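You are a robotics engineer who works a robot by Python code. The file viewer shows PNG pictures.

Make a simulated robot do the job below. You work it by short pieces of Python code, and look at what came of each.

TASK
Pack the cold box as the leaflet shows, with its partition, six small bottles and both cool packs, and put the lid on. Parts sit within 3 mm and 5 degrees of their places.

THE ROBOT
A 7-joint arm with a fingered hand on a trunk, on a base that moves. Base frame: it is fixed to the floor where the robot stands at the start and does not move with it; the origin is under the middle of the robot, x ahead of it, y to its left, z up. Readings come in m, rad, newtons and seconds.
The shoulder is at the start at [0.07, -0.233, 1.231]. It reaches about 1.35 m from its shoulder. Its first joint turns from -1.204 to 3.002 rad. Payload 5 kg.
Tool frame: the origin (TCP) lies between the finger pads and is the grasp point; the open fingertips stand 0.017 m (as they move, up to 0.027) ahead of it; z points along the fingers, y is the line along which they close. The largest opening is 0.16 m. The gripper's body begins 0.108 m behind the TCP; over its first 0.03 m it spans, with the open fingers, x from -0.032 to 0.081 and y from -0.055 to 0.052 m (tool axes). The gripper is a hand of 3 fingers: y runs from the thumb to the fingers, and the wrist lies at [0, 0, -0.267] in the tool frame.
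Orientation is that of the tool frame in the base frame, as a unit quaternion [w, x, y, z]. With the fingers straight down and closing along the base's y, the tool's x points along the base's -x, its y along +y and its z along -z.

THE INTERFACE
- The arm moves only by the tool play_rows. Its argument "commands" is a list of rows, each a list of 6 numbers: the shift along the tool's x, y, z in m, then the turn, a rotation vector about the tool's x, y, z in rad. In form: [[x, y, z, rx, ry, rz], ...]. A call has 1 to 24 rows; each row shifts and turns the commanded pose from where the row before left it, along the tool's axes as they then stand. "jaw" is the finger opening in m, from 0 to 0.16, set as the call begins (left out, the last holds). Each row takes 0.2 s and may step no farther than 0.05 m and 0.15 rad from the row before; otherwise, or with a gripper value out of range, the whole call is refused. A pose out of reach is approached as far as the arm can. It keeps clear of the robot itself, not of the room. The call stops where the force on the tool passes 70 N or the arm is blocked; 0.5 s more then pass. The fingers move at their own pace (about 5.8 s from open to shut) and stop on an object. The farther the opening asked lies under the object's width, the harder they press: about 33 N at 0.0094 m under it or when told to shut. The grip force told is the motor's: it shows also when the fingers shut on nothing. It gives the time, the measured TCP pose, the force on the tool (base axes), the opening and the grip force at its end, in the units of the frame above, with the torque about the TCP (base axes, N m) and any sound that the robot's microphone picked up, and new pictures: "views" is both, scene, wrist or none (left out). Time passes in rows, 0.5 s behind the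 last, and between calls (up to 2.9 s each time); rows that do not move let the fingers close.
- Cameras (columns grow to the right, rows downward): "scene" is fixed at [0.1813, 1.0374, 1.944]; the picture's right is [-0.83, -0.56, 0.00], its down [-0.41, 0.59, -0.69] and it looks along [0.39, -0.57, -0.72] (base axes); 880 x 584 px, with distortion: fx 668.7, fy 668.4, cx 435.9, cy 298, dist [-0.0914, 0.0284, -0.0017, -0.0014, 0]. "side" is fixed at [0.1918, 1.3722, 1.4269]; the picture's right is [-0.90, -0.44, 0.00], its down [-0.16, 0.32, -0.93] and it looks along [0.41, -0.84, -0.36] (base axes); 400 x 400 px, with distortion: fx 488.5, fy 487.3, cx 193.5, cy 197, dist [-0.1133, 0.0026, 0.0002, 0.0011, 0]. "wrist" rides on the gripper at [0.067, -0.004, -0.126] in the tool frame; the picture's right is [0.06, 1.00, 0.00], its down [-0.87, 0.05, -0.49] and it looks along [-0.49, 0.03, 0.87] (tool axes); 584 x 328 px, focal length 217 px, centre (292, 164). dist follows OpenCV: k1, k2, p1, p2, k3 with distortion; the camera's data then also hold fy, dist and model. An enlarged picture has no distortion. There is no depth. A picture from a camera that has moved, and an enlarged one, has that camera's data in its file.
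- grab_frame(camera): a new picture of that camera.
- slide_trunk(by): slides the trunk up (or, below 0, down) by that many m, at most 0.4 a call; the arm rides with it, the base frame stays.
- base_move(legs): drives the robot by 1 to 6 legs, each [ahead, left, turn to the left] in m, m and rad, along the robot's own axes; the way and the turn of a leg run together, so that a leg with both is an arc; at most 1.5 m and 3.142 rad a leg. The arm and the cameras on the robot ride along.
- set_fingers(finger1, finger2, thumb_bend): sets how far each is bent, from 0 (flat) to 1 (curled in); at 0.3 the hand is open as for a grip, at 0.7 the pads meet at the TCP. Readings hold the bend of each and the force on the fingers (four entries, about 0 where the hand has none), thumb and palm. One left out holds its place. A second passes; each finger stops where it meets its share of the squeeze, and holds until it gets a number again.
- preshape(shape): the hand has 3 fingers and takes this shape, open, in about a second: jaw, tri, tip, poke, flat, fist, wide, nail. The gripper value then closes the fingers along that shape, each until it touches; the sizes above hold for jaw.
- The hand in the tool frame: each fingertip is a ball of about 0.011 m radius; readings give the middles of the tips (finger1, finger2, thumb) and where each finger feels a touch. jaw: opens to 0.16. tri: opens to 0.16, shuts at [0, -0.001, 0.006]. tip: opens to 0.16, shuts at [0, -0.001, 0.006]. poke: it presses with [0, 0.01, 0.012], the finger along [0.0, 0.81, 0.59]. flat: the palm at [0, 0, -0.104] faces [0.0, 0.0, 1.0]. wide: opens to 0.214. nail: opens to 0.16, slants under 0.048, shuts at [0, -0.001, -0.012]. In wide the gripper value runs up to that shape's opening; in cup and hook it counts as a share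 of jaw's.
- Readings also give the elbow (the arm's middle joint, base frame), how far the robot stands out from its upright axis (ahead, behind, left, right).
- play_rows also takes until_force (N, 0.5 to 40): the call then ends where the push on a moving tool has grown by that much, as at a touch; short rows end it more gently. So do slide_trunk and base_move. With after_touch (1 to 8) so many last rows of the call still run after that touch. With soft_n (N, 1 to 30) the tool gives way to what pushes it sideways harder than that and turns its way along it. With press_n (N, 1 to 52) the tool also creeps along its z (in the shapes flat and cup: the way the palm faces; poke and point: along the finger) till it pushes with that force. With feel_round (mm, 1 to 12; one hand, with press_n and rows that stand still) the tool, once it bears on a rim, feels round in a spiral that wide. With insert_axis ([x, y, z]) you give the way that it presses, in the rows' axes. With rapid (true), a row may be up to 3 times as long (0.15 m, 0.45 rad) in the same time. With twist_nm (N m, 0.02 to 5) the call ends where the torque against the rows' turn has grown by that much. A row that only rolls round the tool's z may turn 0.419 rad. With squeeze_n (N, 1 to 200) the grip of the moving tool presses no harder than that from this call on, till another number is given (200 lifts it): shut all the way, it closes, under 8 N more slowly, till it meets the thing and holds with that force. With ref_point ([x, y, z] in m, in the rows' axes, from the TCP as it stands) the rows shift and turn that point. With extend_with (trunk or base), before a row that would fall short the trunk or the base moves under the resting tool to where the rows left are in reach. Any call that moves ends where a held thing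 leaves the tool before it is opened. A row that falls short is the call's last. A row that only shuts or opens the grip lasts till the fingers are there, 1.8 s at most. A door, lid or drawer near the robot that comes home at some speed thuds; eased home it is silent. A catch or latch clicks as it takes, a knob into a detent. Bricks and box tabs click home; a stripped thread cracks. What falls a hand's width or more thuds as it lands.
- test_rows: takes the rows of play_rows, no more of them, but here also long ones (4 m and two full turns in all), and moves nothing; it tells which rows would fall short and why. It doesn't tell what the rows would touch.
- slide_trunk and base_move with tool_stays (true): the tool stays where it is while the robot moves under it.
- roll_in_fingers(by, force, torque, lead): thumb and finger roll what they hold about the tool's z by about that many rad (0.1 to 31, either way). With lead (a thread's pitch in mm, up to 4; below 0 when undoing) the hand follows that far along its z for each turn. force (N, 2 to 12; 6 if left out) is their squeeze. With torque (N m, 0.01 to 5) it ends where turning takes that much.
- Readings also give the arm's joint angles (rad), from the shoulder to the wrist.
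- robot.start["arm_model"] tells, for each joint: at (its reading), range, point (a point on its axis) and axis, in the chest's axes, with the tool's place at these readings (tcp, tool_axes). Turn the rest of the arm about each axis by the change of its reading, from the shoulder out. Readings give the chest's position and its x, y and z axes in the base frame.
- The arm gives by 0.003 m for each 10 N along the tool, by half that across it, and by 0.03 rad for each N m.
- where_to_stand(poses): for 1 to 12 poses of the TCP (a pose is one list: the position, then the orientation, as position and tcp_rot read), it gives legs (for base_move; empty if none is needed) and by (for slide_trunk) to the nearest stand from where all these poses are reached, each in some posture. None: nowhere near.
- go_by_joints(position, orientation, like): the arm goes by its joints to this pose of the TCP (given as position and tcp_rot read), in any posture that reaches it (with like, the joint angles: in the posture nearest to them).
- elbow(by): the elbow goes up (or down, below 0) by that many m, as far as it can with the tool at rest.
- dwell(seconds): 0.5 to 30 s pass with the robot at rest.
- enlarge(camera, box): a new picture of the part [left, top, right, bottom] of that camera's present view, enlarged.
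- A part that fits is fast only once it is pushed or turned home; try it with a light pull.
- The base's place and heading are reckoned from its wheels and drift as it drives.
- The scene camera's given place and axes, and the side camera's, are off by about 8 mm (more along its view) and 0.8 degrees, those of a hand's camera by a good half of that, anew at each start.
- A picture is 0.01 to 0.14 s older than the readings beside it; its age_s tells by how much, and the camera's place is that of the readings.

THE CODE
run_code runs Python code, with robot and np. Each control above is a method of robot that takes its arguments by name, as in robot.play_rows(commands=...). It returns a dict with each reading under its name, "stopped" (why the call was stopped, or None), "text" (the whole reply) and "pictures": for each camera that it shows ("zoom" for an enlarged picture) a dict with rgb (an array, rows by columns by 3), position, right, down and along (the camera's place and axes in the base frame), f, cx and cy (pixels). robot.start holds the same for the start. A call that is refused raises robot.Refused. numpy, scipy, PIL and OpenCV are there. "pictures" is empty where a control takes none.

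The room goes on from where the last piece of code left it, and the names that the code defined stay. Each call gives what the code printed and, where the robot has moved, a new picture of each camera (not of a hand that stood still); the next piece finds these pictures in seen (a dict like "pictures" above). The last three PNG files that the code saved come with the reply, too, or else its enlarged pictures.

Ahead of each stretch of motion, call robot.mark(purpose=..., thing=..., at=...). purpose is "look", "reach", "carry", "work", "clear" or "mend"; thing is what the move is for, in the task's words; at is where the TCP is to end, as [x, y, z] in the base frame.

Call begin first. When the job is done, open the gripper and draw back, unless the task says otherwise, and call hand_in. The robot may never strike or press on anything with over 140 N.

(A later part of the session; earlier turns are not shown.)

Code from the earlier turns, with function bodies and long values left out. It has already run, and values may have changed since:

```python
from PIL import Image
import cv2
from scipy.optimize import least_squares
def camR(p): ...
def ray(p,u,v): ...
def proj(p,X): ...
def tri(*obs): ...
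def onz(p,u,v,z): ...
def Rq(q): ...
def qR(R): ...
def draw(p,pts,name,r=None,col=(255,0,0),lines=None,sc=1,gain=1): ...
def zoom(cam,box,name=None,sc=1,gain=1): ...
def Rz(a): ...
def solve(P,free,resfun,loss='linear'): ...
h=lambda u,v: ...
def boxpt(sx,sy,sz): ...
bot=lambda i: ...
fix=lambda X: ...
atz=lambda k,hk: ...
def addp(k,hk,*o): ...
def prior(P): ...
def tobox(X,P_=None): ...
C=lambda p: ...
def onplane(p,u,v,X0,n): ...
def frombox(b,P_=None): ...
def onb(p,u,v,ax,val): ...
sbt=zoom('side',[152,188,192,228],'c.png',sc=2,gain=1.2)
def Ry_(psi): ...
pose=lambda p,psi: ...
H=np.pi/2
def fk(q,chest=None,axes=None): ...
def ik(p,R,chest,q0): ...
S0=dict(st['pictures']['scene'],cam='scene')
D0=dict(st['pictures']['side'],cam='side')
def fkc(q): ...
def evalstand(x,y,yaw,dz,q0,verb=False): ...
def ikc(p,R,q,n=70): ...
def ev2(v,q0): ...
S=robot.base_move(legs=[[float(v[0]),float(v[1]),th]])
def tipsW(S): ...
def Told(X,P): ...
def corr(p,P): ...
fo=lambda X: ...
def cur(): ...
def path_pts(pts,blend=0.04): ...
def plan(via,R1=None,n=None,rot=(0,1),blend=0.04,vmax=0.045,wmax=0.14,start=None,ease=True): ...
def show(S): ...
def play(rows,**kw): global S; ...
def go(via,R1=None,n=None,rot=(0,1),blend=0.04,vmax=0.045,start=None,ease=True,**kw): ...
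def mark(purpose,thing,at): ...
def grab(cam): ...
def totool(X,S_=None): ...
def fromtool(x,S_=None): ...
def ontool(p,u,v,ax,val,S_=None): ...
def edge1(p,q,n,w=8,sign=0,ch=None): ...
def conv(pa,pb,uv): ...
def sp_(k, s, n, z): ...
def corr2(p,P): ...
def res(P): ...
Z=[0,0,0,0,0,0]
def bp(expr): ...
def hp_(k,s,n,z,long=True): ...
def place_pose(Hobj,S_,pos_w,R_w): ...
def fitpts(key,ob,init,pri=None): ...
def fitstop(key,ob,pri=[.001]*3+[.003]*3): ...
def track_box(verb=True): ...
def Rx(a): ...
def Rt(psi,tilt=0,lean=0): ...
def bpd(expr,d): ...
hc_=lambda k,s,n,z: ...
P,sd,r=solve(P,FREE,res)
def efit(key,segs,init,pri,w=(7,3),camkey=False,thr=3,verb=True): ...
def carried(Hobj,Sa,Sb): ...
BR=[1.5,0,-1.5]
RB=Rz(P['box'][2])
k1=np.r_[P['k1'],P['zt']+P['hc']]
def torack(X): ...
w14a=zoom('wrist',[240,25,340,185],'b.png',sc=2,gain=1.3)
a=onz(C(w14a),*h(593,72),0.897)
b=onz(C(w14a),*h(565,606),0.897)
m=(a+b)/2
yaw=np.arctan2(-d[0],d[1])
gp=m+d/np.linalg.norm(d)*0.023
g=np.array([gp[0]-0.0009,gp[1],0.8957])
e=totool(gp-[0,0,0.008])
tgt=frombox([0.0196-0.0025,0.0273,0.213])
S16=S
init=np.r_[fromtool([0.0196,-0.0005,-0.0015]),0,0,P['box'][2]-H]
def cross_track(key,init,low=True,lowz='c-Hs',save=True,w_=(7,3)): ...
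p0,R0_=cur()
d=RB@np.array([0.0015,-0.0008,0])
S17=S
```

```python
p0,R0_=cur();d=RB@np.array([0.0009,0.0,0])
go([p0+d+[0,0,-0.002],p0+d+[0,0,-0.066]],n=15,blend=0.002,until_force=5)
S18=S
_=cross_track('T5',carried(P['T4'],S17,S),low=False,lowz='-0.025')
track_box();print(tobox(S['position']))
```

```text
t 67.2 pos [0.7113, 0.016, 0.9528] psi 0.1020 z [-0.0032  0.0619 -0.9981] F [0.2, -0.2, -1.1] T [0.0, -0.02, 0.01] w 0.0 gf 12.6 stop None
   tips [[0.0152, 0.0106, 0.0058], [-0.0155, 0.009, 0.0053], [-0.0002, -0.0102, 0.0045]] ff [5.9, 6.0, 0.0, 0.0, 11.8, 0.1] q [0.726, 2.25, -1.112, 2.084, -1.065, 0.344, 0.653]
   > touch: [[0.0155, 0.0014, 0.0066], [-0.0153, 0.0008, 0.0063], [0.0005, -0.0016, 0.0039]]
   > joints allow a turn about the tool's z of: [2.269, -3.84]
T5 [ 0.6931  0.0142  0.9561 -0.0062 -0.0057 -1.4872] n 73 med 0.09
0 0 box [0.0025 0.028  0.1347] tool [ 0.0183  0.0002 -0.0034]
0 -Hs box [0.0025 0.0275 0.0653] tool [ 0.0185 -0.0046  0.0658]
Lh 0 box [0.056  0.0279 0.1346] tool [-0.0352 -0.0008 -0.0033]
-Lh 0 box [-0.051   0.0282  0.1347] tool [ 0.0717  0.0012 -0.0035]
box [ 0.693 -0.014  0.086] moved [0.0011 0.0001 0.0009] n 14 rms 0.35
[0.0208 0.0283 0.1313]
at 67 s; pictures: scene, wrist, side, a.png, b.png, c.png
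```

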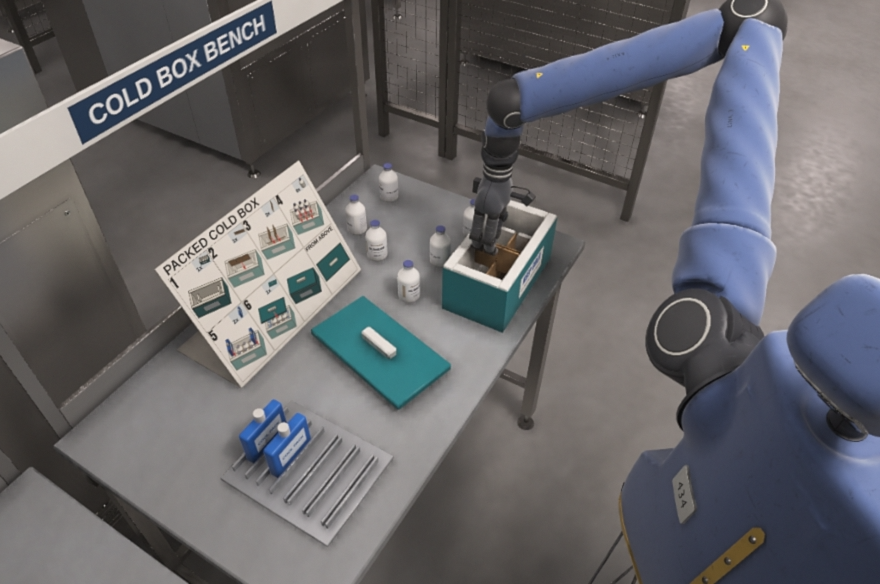

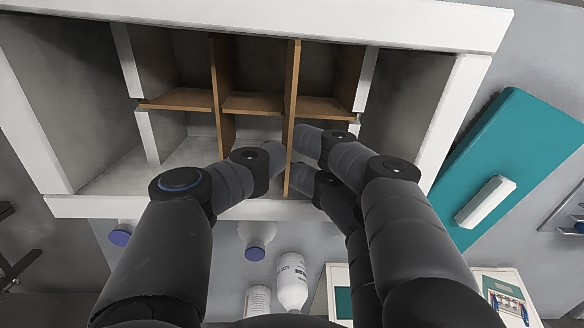

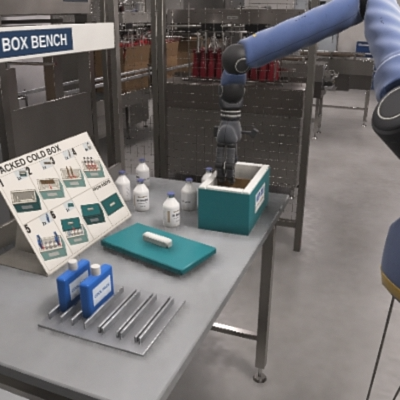

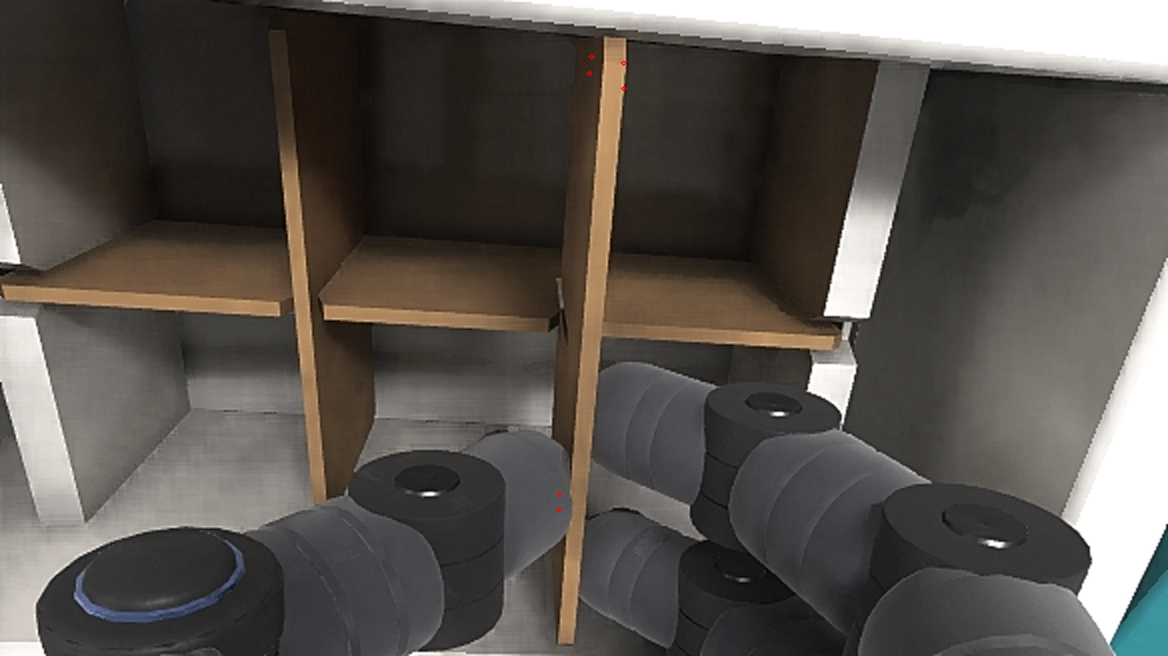

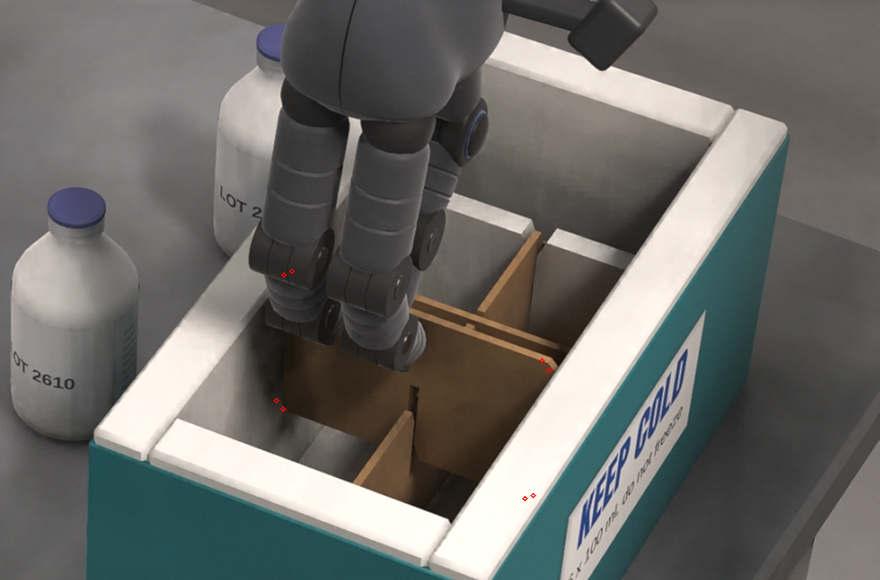

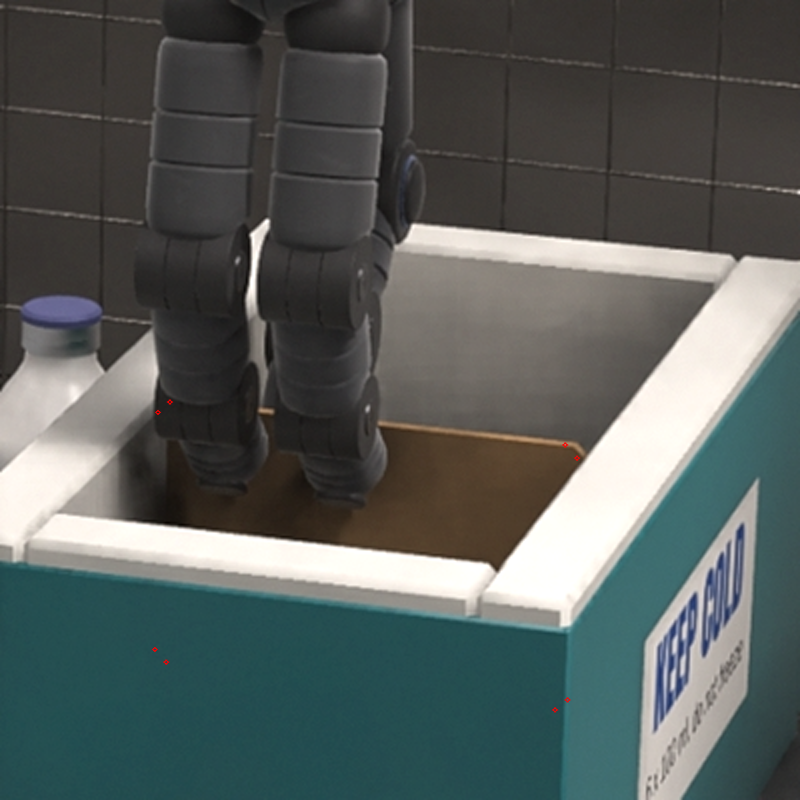

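```python
p0,_=cur()
mark('carry','second cross strip',p0+[0,0,-0.021])
go([p0+[0,0,-0.021]],n=5,until_force=4)
if not S['stopped']:
    p0,_=cur();mark('clear','second cross strip',p0+[0,0,0.05])
    play([Z,Z]+plan([p0+[0,0,0.05]],n=3),jaw=0.016)
S19=S
w19=zoom('wrist',[150,25,400,200],'a.png',sc=2,gain=1.3)
z19=zoom('scene',[465,205,545,290],'b.png',gain=1.3)
s19=zoom('side',[208,140,272,204],'c.png',sc=2,gain=1.2)
track_box()
B0=np.r_[P['b0'],P['zt']];c=C(sbt);n=B0-c['position'];n[2]=0;n/=np.linalg.norm(n);t=np.array([n[1],-n[0],0])
for uv in [(303,106),(455,106),(306,125),(452,125),(307,166),(452,166),(316,190),(445,192),(232,305),(533,303),(216,360),(551,360),(224,700),(553,700)]:
    X=onplane(c,*h(*uv),B0,n)-B0;print(uv,round(X@t,4),round(X[2],4))
```

```text
t 68.8 pos [0.7118, 0.0164, 0.9333] psi 0.1020 z [-0.0032  0.0619 -0.9981] F [0.7, -0.3, 0.1] T [-0.01, -0.02, 0.01] w 0.0 gf 12.5 stop None
   tips [[0.0152, 0.0106, 0.0058], [-0.0155, 0.009, 0.0053], [-0.0002, -0.0102, 0.0045]] ff [5.8, 6.1, 0.0, 0.0, 11.7, 0.1] q [0.728, 2.231, -1.145, 2.082, -1.04, 0.314, 0.654]
   > touch: [[0.0142, 0.0006, 0.0059], [-0.0146, 0.0011, 0.0062], [-0.0001, -0.0015, 0.005]]
   > joints allow a turn about the tool's z of: [2.443, -3.84]
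t 71.1 pos [0.7126, 0.0159, 0.9845] psi 0.1020 z [-0.0032  0.0619 -0.9981] F [-1.1, 0.2, 0.5] T [0.0, 0.0, 0.01] w 0.0154 gf 0.1 stop None
   tips [[0.0156, 0.0183, 0.0055], [-0.0148, 0.0176, 0.007], [-0.0004, -0.019, 0.0041]] ff [0.1, 0.0, 0.0, 0.0, 0.1, 0.0] q [0.714, 2.279, -1.059, 2.08, -1.093, 0.389, 0.648]
   > joints allow a turn about the tool's z of: [2.269, -3.84]
box [ 0.693  -0.014   0.0859] moved [0.0011 0.0002 0.0009] n 14 rms 0.35
(303, 106) -0.0111 0.1033
(455, 106) 0.0117 0.1028
(306, 125) -0.0107 0.1002
(452, 125) 0.0112 0.0998
(307, 166) -0.0107 0.0937
(452, 166) 0.0111 0.0933
(316, 190) -0.0094 0.0898
(445, 192) 0.01 0.0891
(232, 305) -0.0224 0.0716
(533, 303) 0.023 0.071
(216, 360) -0.025 0.0627
(551, 360) 0.0256 0.0616
(224, 700) -0.0251 0.0067
(553, 700) 0.0253 0.0056
at 71 s; pictures: scene, wrist, side, a.png, b.png, c.png
```

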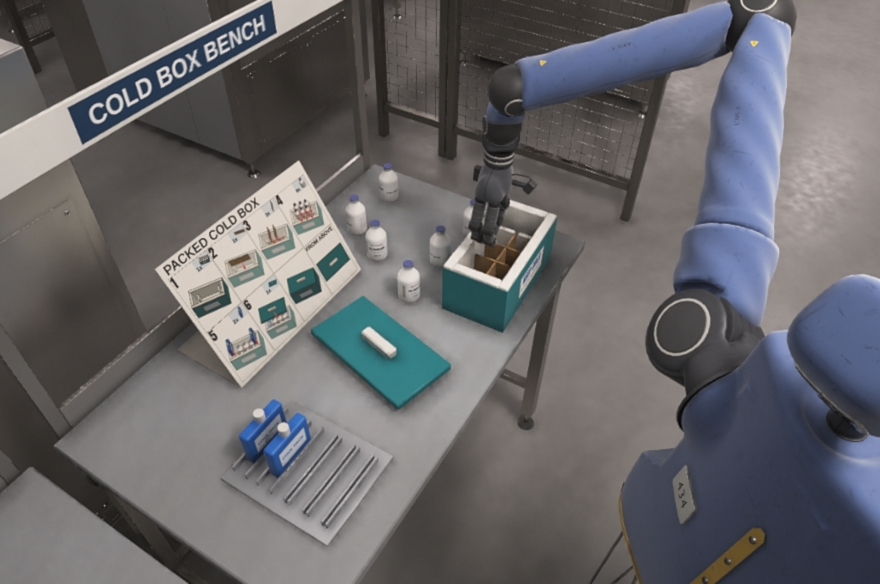

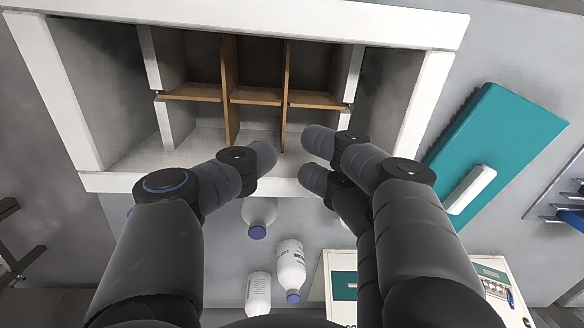

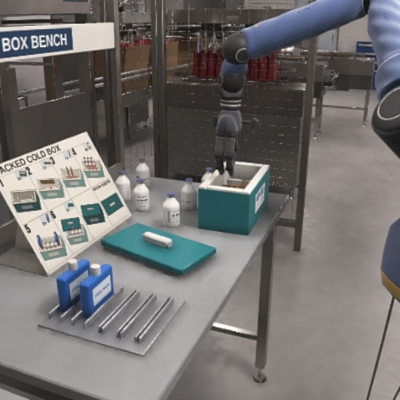

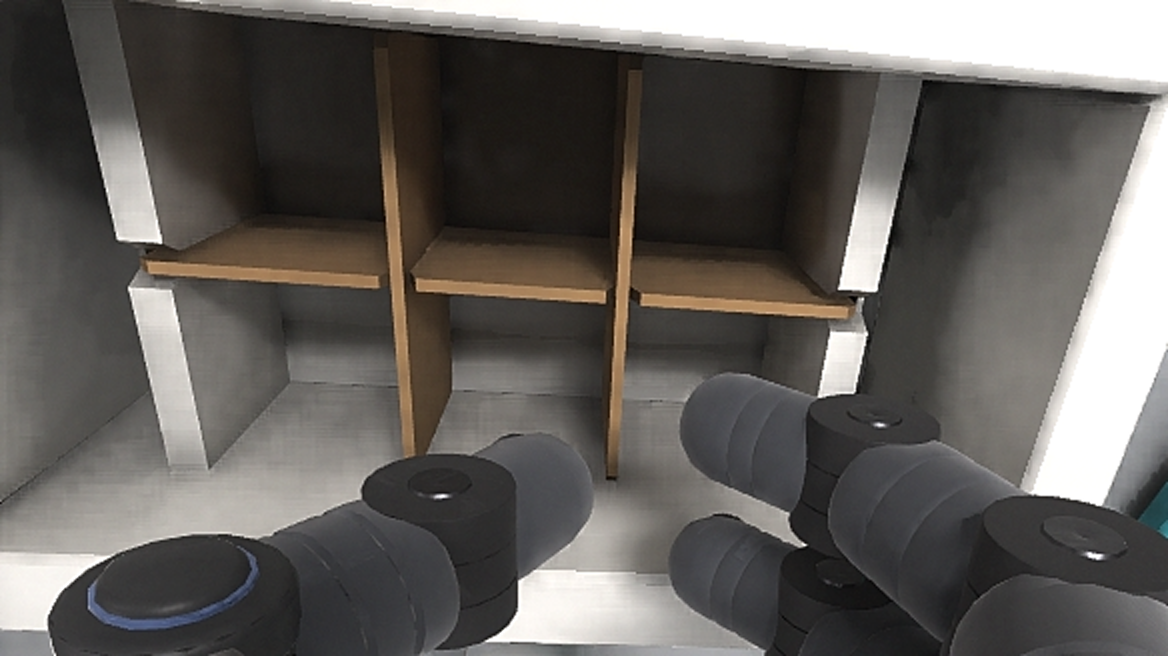

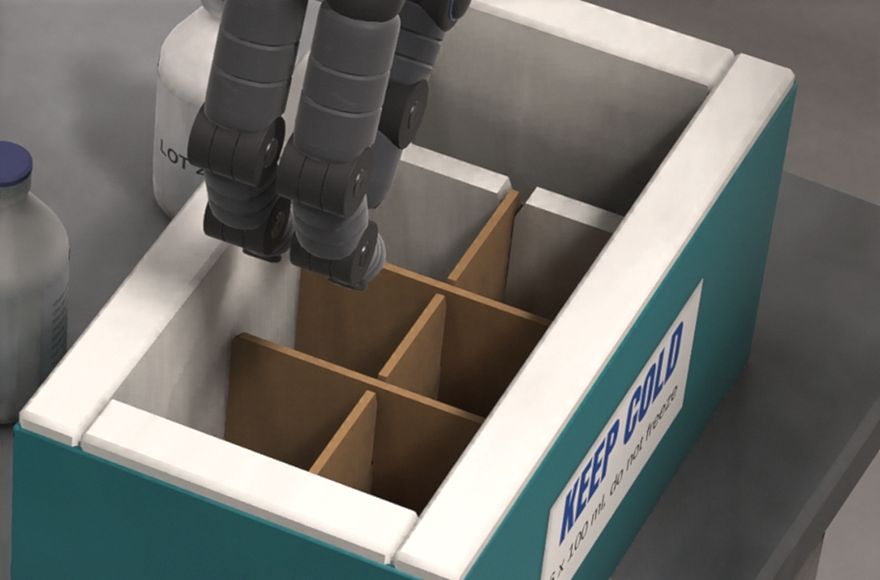

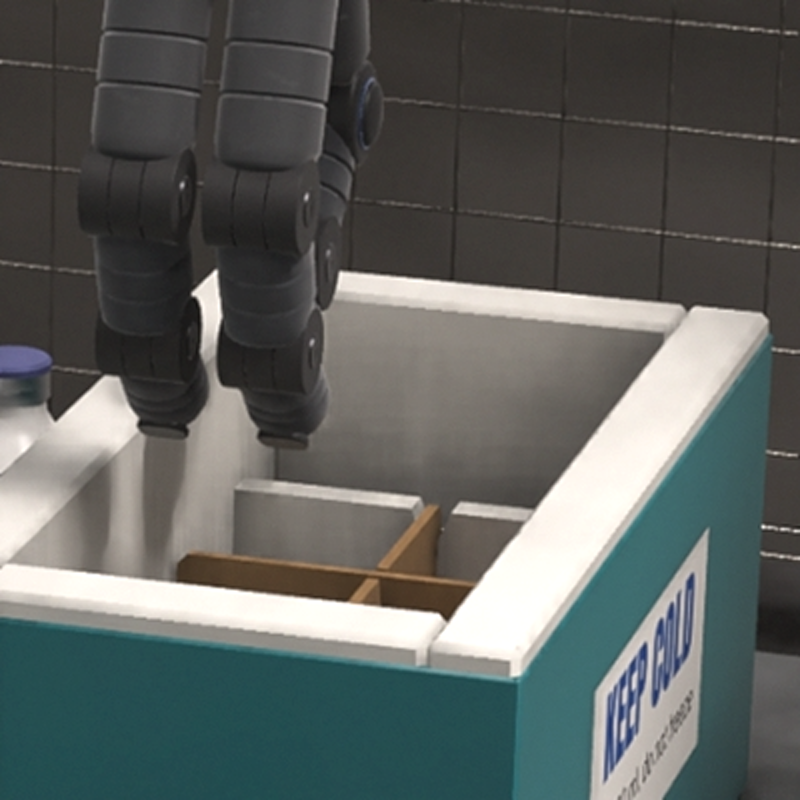

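```python
from scipy import ndimage as ndi
ZT=P['zt'][0];CT=ZT+P['bh'][0]
def capfind(p,X,rad=0.02):
    c=C(p);q=proj(c,X)[0];rp=rad*p['f']/np.dot(X-c['position'],c['along'])
    im=p['rgb'].astype(float);m=((im[...,2]-np.maximum(im[...,0],im[...,1]))/(im.max(2)+10)>0.17)&(abs(im[...,0]-im[...,1])<0.25*im[...,2])
    m=ndi.binary_opening(m,iterations=1);L,n=ndi.label(m)
    best=None
    for i in range(1,n+1):
        yy,xx=np.nonzero(L==i)
        if len(xx)>30 and np.hypot(xx.mean()-q[0],yy.mean()-q[1])<rp and (best is None or len(xx)>best[2]): best=(xx.mean(),yy.mean(),len(xx))
    return best
def zoomat(cam,X,half,name=None,**k):
    base={'scene':S0,'side':D0}.get(cam) or grab('wrist')
    c=C(base);q=proj(c,X)[0];r=half*base['f']/np.dot(np.array(X)-c['position'],c['along'])
    return zoom(cam,[q[0]-r,q[1]-r,q[0]+r,q[1]+r],name,**k)
def reach_bottle(i,psi,up=0.025):
    p0,_=cur();b=np.r_[P['b%d'%i],CT];R=Rt(psi);g=b-R@[0,0.002,0]
    mark('reach','small bottle',g+[0,0,-0.002])
    pre=g+[0,0,0.027];zc=max(p0[2]+0.012,0.998)
    dv=pre-p0;dv[2]=0;dv/=np.linalg.norm(dv)
    go([np.r_[(p0+dv*0.015)[:2],zc],np.r_[pre[:2],zc],pre],R,blend=[0.015,0.035],vmax=0.04,jaw=0.033)
    return look_bottle(i)
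def look_bottle(i):
    b=np.r_[P['b%d'%i],CT]
    w=zoom('wrist',[235,85,345,195],'a.png',sc=2,gain=1.3)
    f=capfind(w,b);X=onz(C(w),f[0],f[1],CT-0.0012)
    print('cap',X,'model',b,'tool',totool(X),'area',f[2]);return X
psiN=P['box'][2]-0.21;psiF=P['box'][2]+0.21
X=reach_bottle(2,psiN)
zoomat('scene',X,0.07,'b.png',gain=1.3);
```

```text
t 73.7 pos [0.8345, -0.132, 0.9503] psi -0.1181 z [-0.0001 -0.002  -1.    ] F [0.2, 0.6, 0.6] T [-0.03, 0.03, -0.02] w 0.0329 gf 0.1 stop None
   tips [[0.0145, 0.027, 0.0055], [-0.015, 0.0272, 0.0071], [0.0, -0.0272, 0.0047]] ff [0.0, 0.1, 0.0, 0.1, 0.0, 0.1] q [0.588, 2.129, -1.103, 1.623, -1.107, 0.426, 0.552]
   > joints allow a turn about the tool's z of: [2.443, -4.538]
cap [ 0.8365 -0.1331  0.9237] model [ 0.837  -0.132   0.9249] tool [-0.0021 -0.0008  0.0266] area 5212
at 74 s; pictures: scene, wrist, side, a.png, b.png
```

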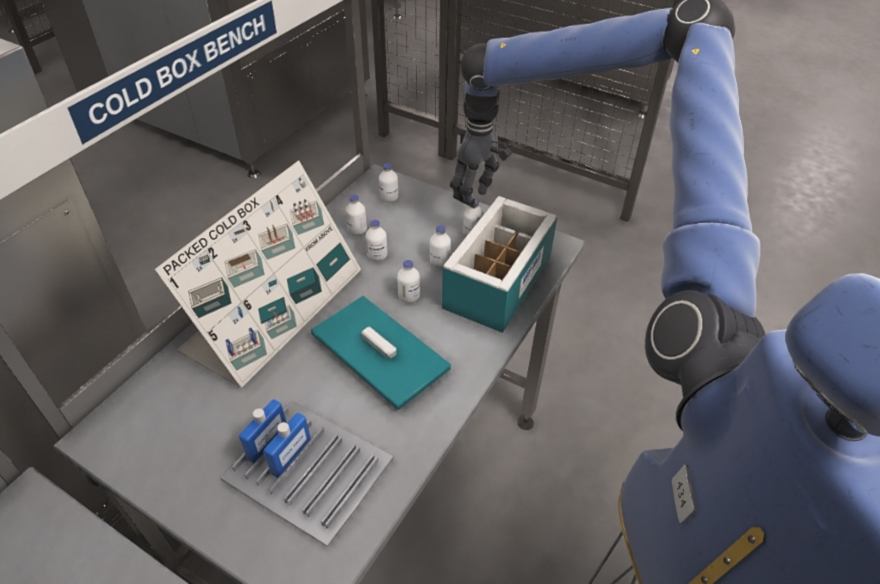

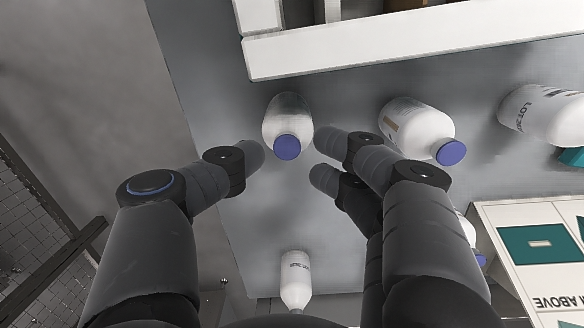

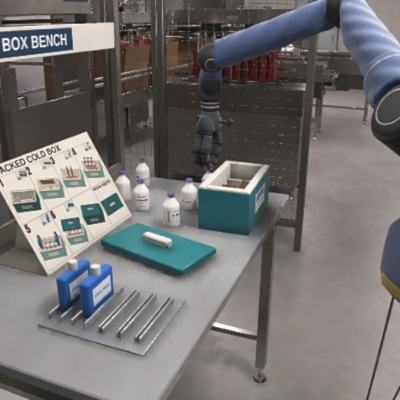

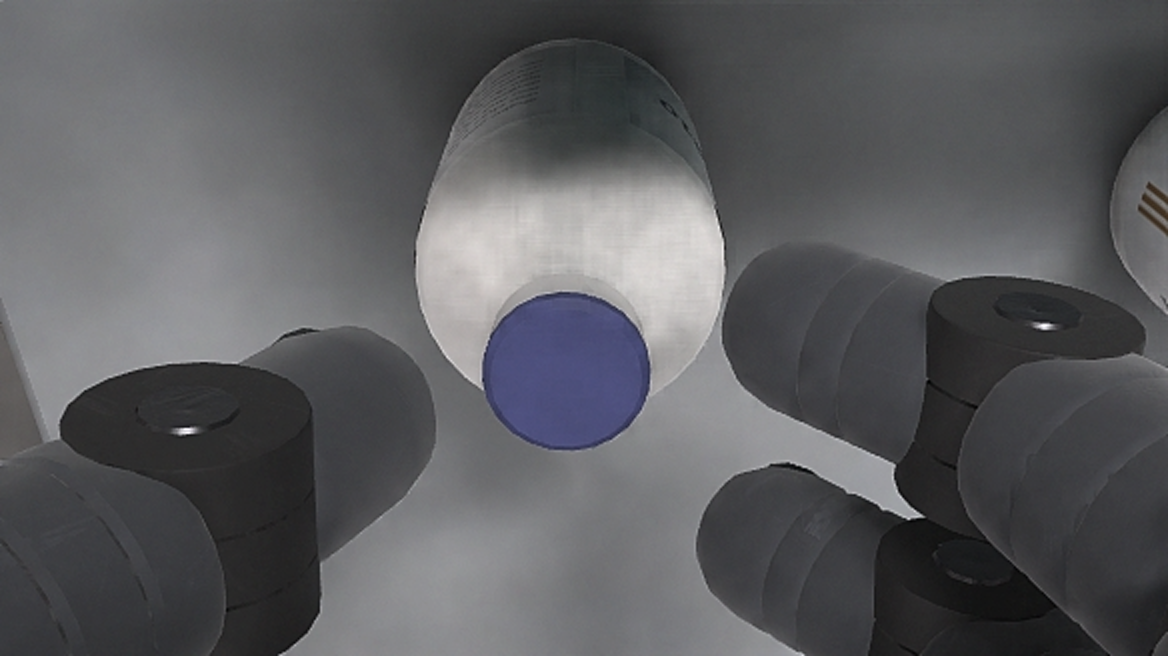

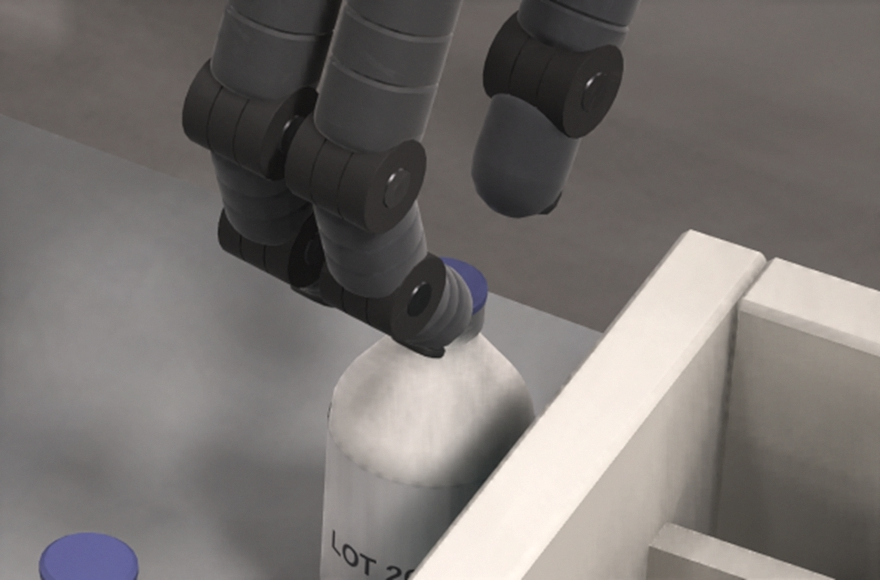

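```python
def grip_bottle(X,sq=14):
    p0,R=cur();g=X-R@[0,0.003,0];g[2]=CT-0.0005
    g[:2]=p0[:2]+0.8*(g[:2]-p0[:2])
    go([g],n=4,jaw=0.028)
    e=totool(X);print('cap in tool',e)
    if abs(e[0])<0.004 and abs(e[1]-0.003)<0.004 and not S['stopped']:
        play([Z]*3,jaw=0.0,squeeze_n=sq);return True
    return False
ok=grip_bottle(X)
zoom('wrist',[235,85,345,195],'a.png',sc=2,gain=1.3)
zoomat('scene',X,0.06,'b.png',gain=1.3);zoomat('side',X,0.05,'c.png',gain=1.3,sc=2);
```

```text
t 74.8 pos [0.8378, -0.1369, 0.9249] psi -0.1181 z [ 0.  0. -1.] F [0.0, -0.2, 0.2] T [0.01, 0.03, -0.01] w 0.0266 gf 0.0 stop None
   tips [[0.0156, 0.0234, 0.0058], [-0.015, 0.0242, 0.0058], [-0.0009, -0.0256, 0.0046]] ff [0.0, 0.0, 0.0, 0.1, 0.0, 0.1] q [0.595, 2.107, -1.14, 1.613, -1.077, 0.412, 0.552]
   > joints allow a turn about the tool's z of: [2.443, -4.538]
cap in tool [0.0018 0.0036 0.0012]
t 76.4 pos [0.8376, -0.1366, 0.9249] psi -0.1181 z [-0.0001 -0.002  -1.    ] F [0.3, 0.8, -0.9] T [-0.01, -0.04, 0.03] w 0.0106 gf 10.4 stop None
   tips [[0.0151, 0.0162, 0.0058], [-0.0148, 0.016, 0.0061], [-0.0004, -0.0158, 0.0055]] ff [4.7, 5.3, 0.0, 0.1, 8.2, 0.0] q [0.595, 2.108, -1.14, 1.613, -1.075, 0.41, 0.552]
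   > mean force: [-0.15, -0.01, -0.06]
   > touch: [[0.0081, 0.0124, 0.0063], [-0.0092, 0.0109, 0.0049], [-0.0001, -0.0057, 0.0047]]
   > joints allow a turn about the tool's z of: [2.443, -4.538]
at 76 s; pictures: scene, wrist, side, a.png, b.png, c.png
```

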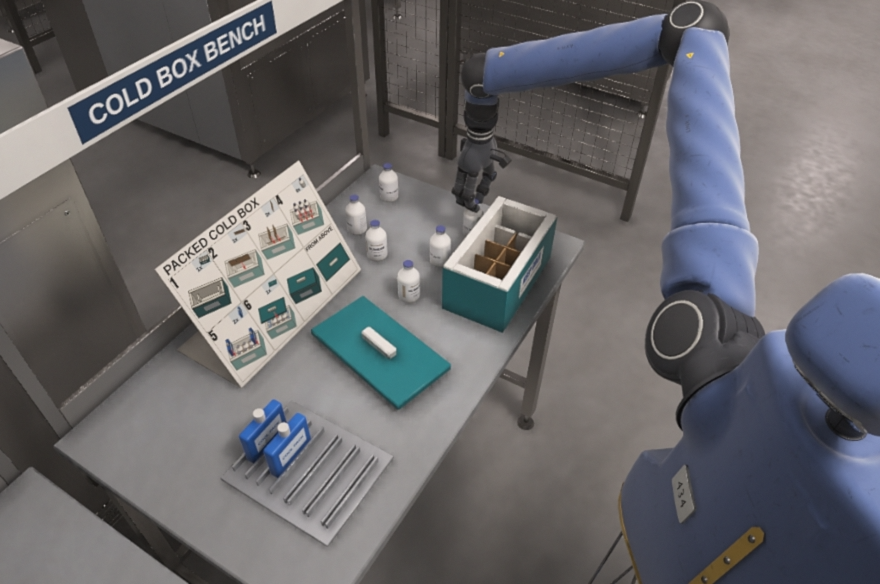

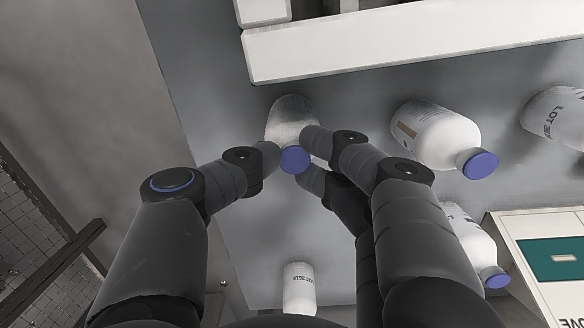

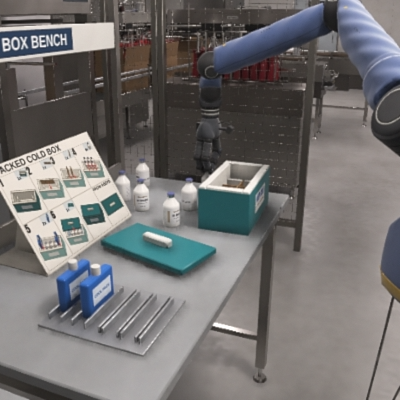

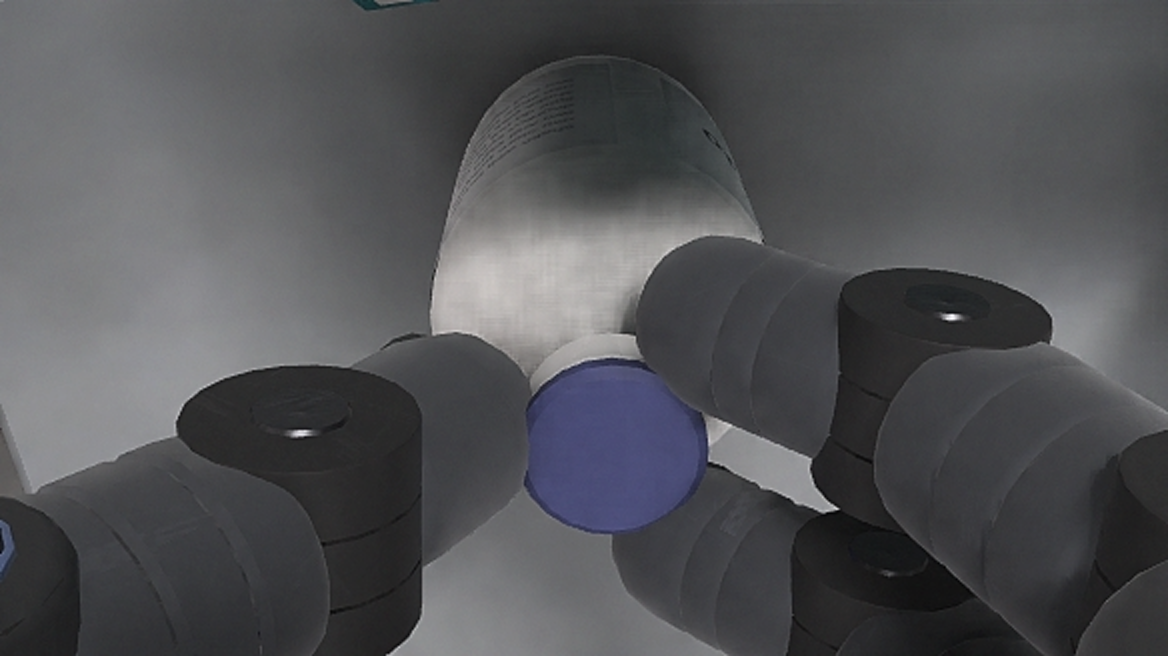

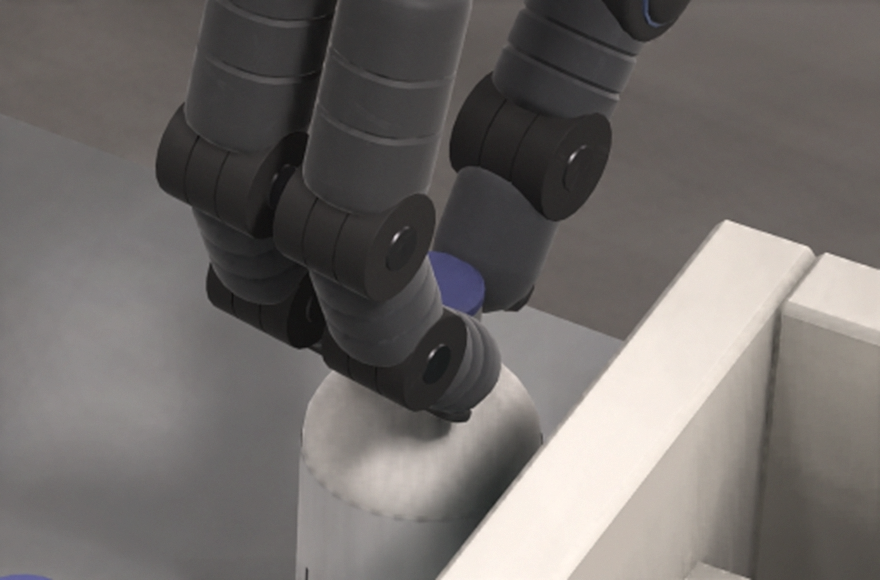

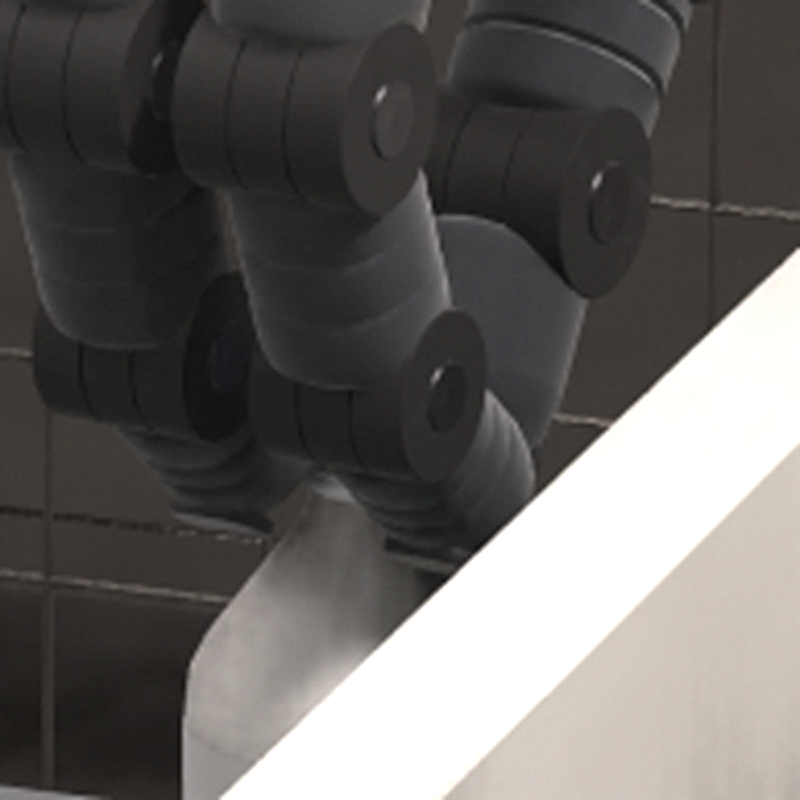

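```python
CELL=lambda ix,iy:np.array([0.0279*ix+0.0001,[-0.0563,-0.0005,0.0559][iy+1],0])
def capintool():
    w=zoom('wrist',[235,85,345,195],'a.png',sc=2,gain=1.3);f=capfind(w,fromtool([0,0.003,0.001]));print('cap px',np.round(f,1));return np.array(f)
f0=capintool()
cell=CELL(-1,-1)
mark('carry','small bottle',frombox(cell+[0,-0.003,0.1226]))
p0,_=cur()
play([Z]+plan([p0+[0,0,0.02]],n=2),jaw=0.0,squeeze_n=20)
f1=capintool()
```

```text
cap px [ 306.   223.5 6364. ]
t 77.5 pos [0.8351, -0.1358, 0.9461] psi -0.1181 z [ 0.0019 -0.0021 -1.    ] F [0.2, 0.1, -0.5] T [-0.01, -0.03, 0.01] w 0.0099 gf 20.1 stop None
   tips [[0.0152, 0.0155, 0.0058], [-0.0148, 0.016, 0.0061], [0.0002, -0.0157, 0.004]] ff [8.7, 9.4, 0.0, 0.1, 15.3, 0.0] q [0.586, 2.128, -1.114, 1.616, -1.098, 0.428, 0.546]
   > touch: [[0.0083, 0.0116, 0.0069], [-0.0091, 0.0108, 0.006], [0.0004, -0.0059, 0.0049]]
   > joints allow a turn about the tool's z of: [2.443, -4.538]
cap px [ 306.7  224.2 6220. ]
at 77 s; pictures: scene, wrist, side, a.png
```

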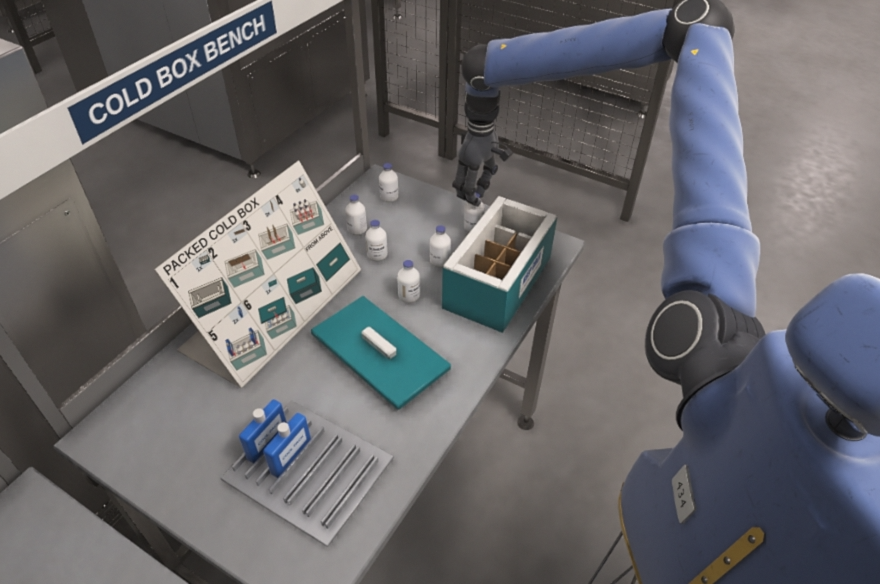

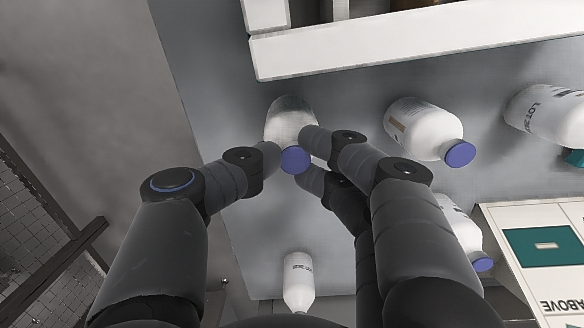

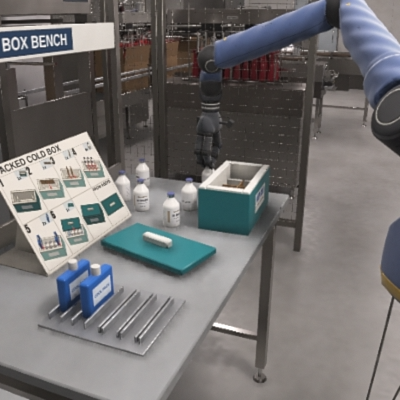

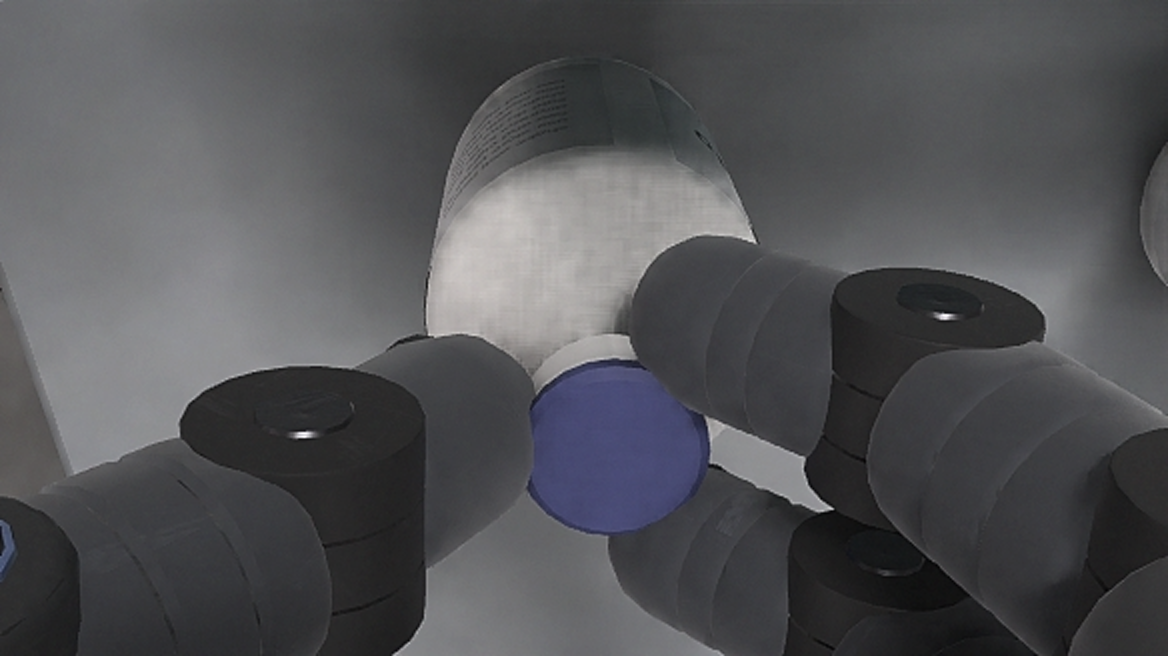

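```python
from scipy.spatial import ConvexHull
prof=[(0.0205,0),(0.0236,0.0017),(0.0252,0.0055)]+[(0.0252,z) for z in (0.062,)]+[(0.0227,0.071),(0.0105,0.089)]
ang=np.radians(np.arange(0,360,4));BH=P['bh'][0]
BM=np.array([[r*np.cos(a),r*np.sin(a),z-BH] for r,z in prof for a in ang])
def xf(H_,M): return H_[:3]+np.array(M)@cv2.Rodrigues(np.array(H_[3:]))[0].T
def silfit(M,pics,init,pri,keep,ws=(12,6,3),extra=None,thr=2,ch=None):
    H_=np.array(init,float);cs=[C(p) for p in pics]
    for ww in ws:
        E=[]
        for p,c in zip(pics,cs):
            q=proj(c,xf(H_,M));hv=ConvexHull(q).vertices;hv=np.r_[hv,hv[0]]
            s=np.r_[0,np.cumsum(np.linalg.norm(np.diff(q[hv],axis=0),axis=1))];L=[]
            for t in np.arange(0,s[-1],s[-1]/110):
                k=min(np.searchsorted(s,t,'right')-1,len(hv)-2);u=(t-s[k])/(s[k+1]-s[k]);m=M[hv[k]]*(1-u)+M[hv[k+1]]*u
                if not keep(m,xf(H_,m),c): continue
                d=q[hv[k+1]]-q[hv[k]];d/=np.linalg.norm(d);n=np.array([d[1],-d[0]])
                e,mag=edge1(p,proj(c,xf(H_,m))[0],n,ww*(0.6 if p['cam']=='wrist' else 1)+0.5,0,ch)
                if e is not None and mag>thr: L.append(np.r_[m,e,n])
            E.append(np.array(L).reshape(-1,7))
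        def rf(x):
            r=[((proj(c,xf(x,L[:,:3]))-L[:,3:5])*L[:,5:]).sum(1)/0.7 for c,L in zip(cs,E) if len(L)]
            return np.r_[np.concatenate(r),(x-init)/np.array(pri),[] if extra is None else extra(x)]
        r=least_squares(rf,H_,x_scale=0.01,loss='cauchy',f_scale=max(1,ww/3));H_=r.x
    return H_,E,np.median(np.abs(r.fun))
def visible_box(X,c,mg=0.002):
    a=tobox(X);o=tobox(c['position']);rim=0.1347
    if a[2]>rim: return True
    t=(rim-a[2])/(o[2]-a[2]);q=a+(o-a)*t;return abs(q[0])<0.0542-mg and abs(q[1])<0.12-mg
def mosaic(pics,E,H_,name='a.png',gain=1.2):
    ims=[]
    for p,L in zip(pics,E):
        im=np.ascontiguousarray(np.clip(p['rgb']*gain,0,255).astype(np.uint8));sc=560/im.shape[0];im=cv2.resize(im,None,fx=sc,fy=sc,interpolation=cv2.INTER_CUBIC)
        if len(L):
            for q in proj(C(p),xf(H_,L[:,:3])): cv2.circle(im,tuple(int(round(((v+.5)*sc-.5)*16)) for v in q),18,(255,0,0),-1,cv2.LINE_AA,4)
        w=im.shape[1];ims.append(im[:560,max(0,w//2-250):w//2+250])
    Image.fromarray(np.hstack(ims)).save(name)
def bottle_pose(init=None):
    if init is None: init=np.r_[fromtool([0,0.0035,0.0]),0,0,0]
    mid=xf(init,[0,0,-0.062])
    pics=[zoom('wrist',[235,75,345,185]),zoomat('scene',mid,0.062),zoomat('side',mid,0.066)]
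    Hb,E,med=silfit(BM,pics,init,[.0007,.0007,.0007,.03,.03,.001],lambda m,X,c:m[2]<-(0.05 if c['cam']=='wrist' else 0.035) and visible_box(X,c))
    mosaic(pics,E,Hb)
    print('top',tobox(Hb[:3]),'bottom',tobox(xf(Hb,[0,0,-BH])),'| tool top',totool(Hb[:3]),'bot',totool(xf(Hb,[0,0,-BH])),'med',round(med,2),[len(e) for e in E])
    return Hb
def carry_bottle(cell,psi,tilt=0,off=(0,0.003)):
    p0,_=cur();R=Rt(psi,tilt);t=frombox(cell+[0,0,0.1347+BH+0.009])-R@[off[0],off[1],0]
    mark('carry','small bottle',t-[0,0,0.1245])
    go([np.r_[p0[:2],1.098],np.r_[t[:2],1.098],t],R,rot=(0.2,0.9),blend=[0.05,0.028],vmax=0.04)
carry_bottle(cell,psiN,-0.02)
Hb=bottle_pose();print(cell)
```

```text
t 80.8 pos [0.6718, -0.0743, 1.0674] psi -0.1281 z [ 0.0033  0.0198 -0.9998] F [-0.3, 0.8, -0.7] T [-0.05, -0.01, -0.01] w 0.0099 gf 20.0 stop None
   tips [[0.0152, 0.0155, 0.0058], [-0.0148, 0.016, 0.0061], [0.0002, -0.0157, 0.004]] ff [10.2, 10.6, 0.1, 0.0, 17.3, 0.0] q [0.756, 2.443, -1.072, 2.021, -1.187, 0.494, 0.672]
   > touch: [[0.0089, 0.0111, 0.0061], [-0.0095, 0.0114, 0.0065], [0.0001, -0.006, 0.005]]
   > joints allow a turn about the tool's z of: [2.269, -3.665]
top [-0.0253 -0.0544  0.2449] bottom [-0.027  -0.0557  0.1416] | tool top [-0.0002  0.0039  0.0011] bot [0.0013 0.0002 0.1044] med 0.84 [49, 80, 77]
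[-0.0278 -0.0563  0.    ]
at 81 s; pictures: scene, wrist, side, a.png
```

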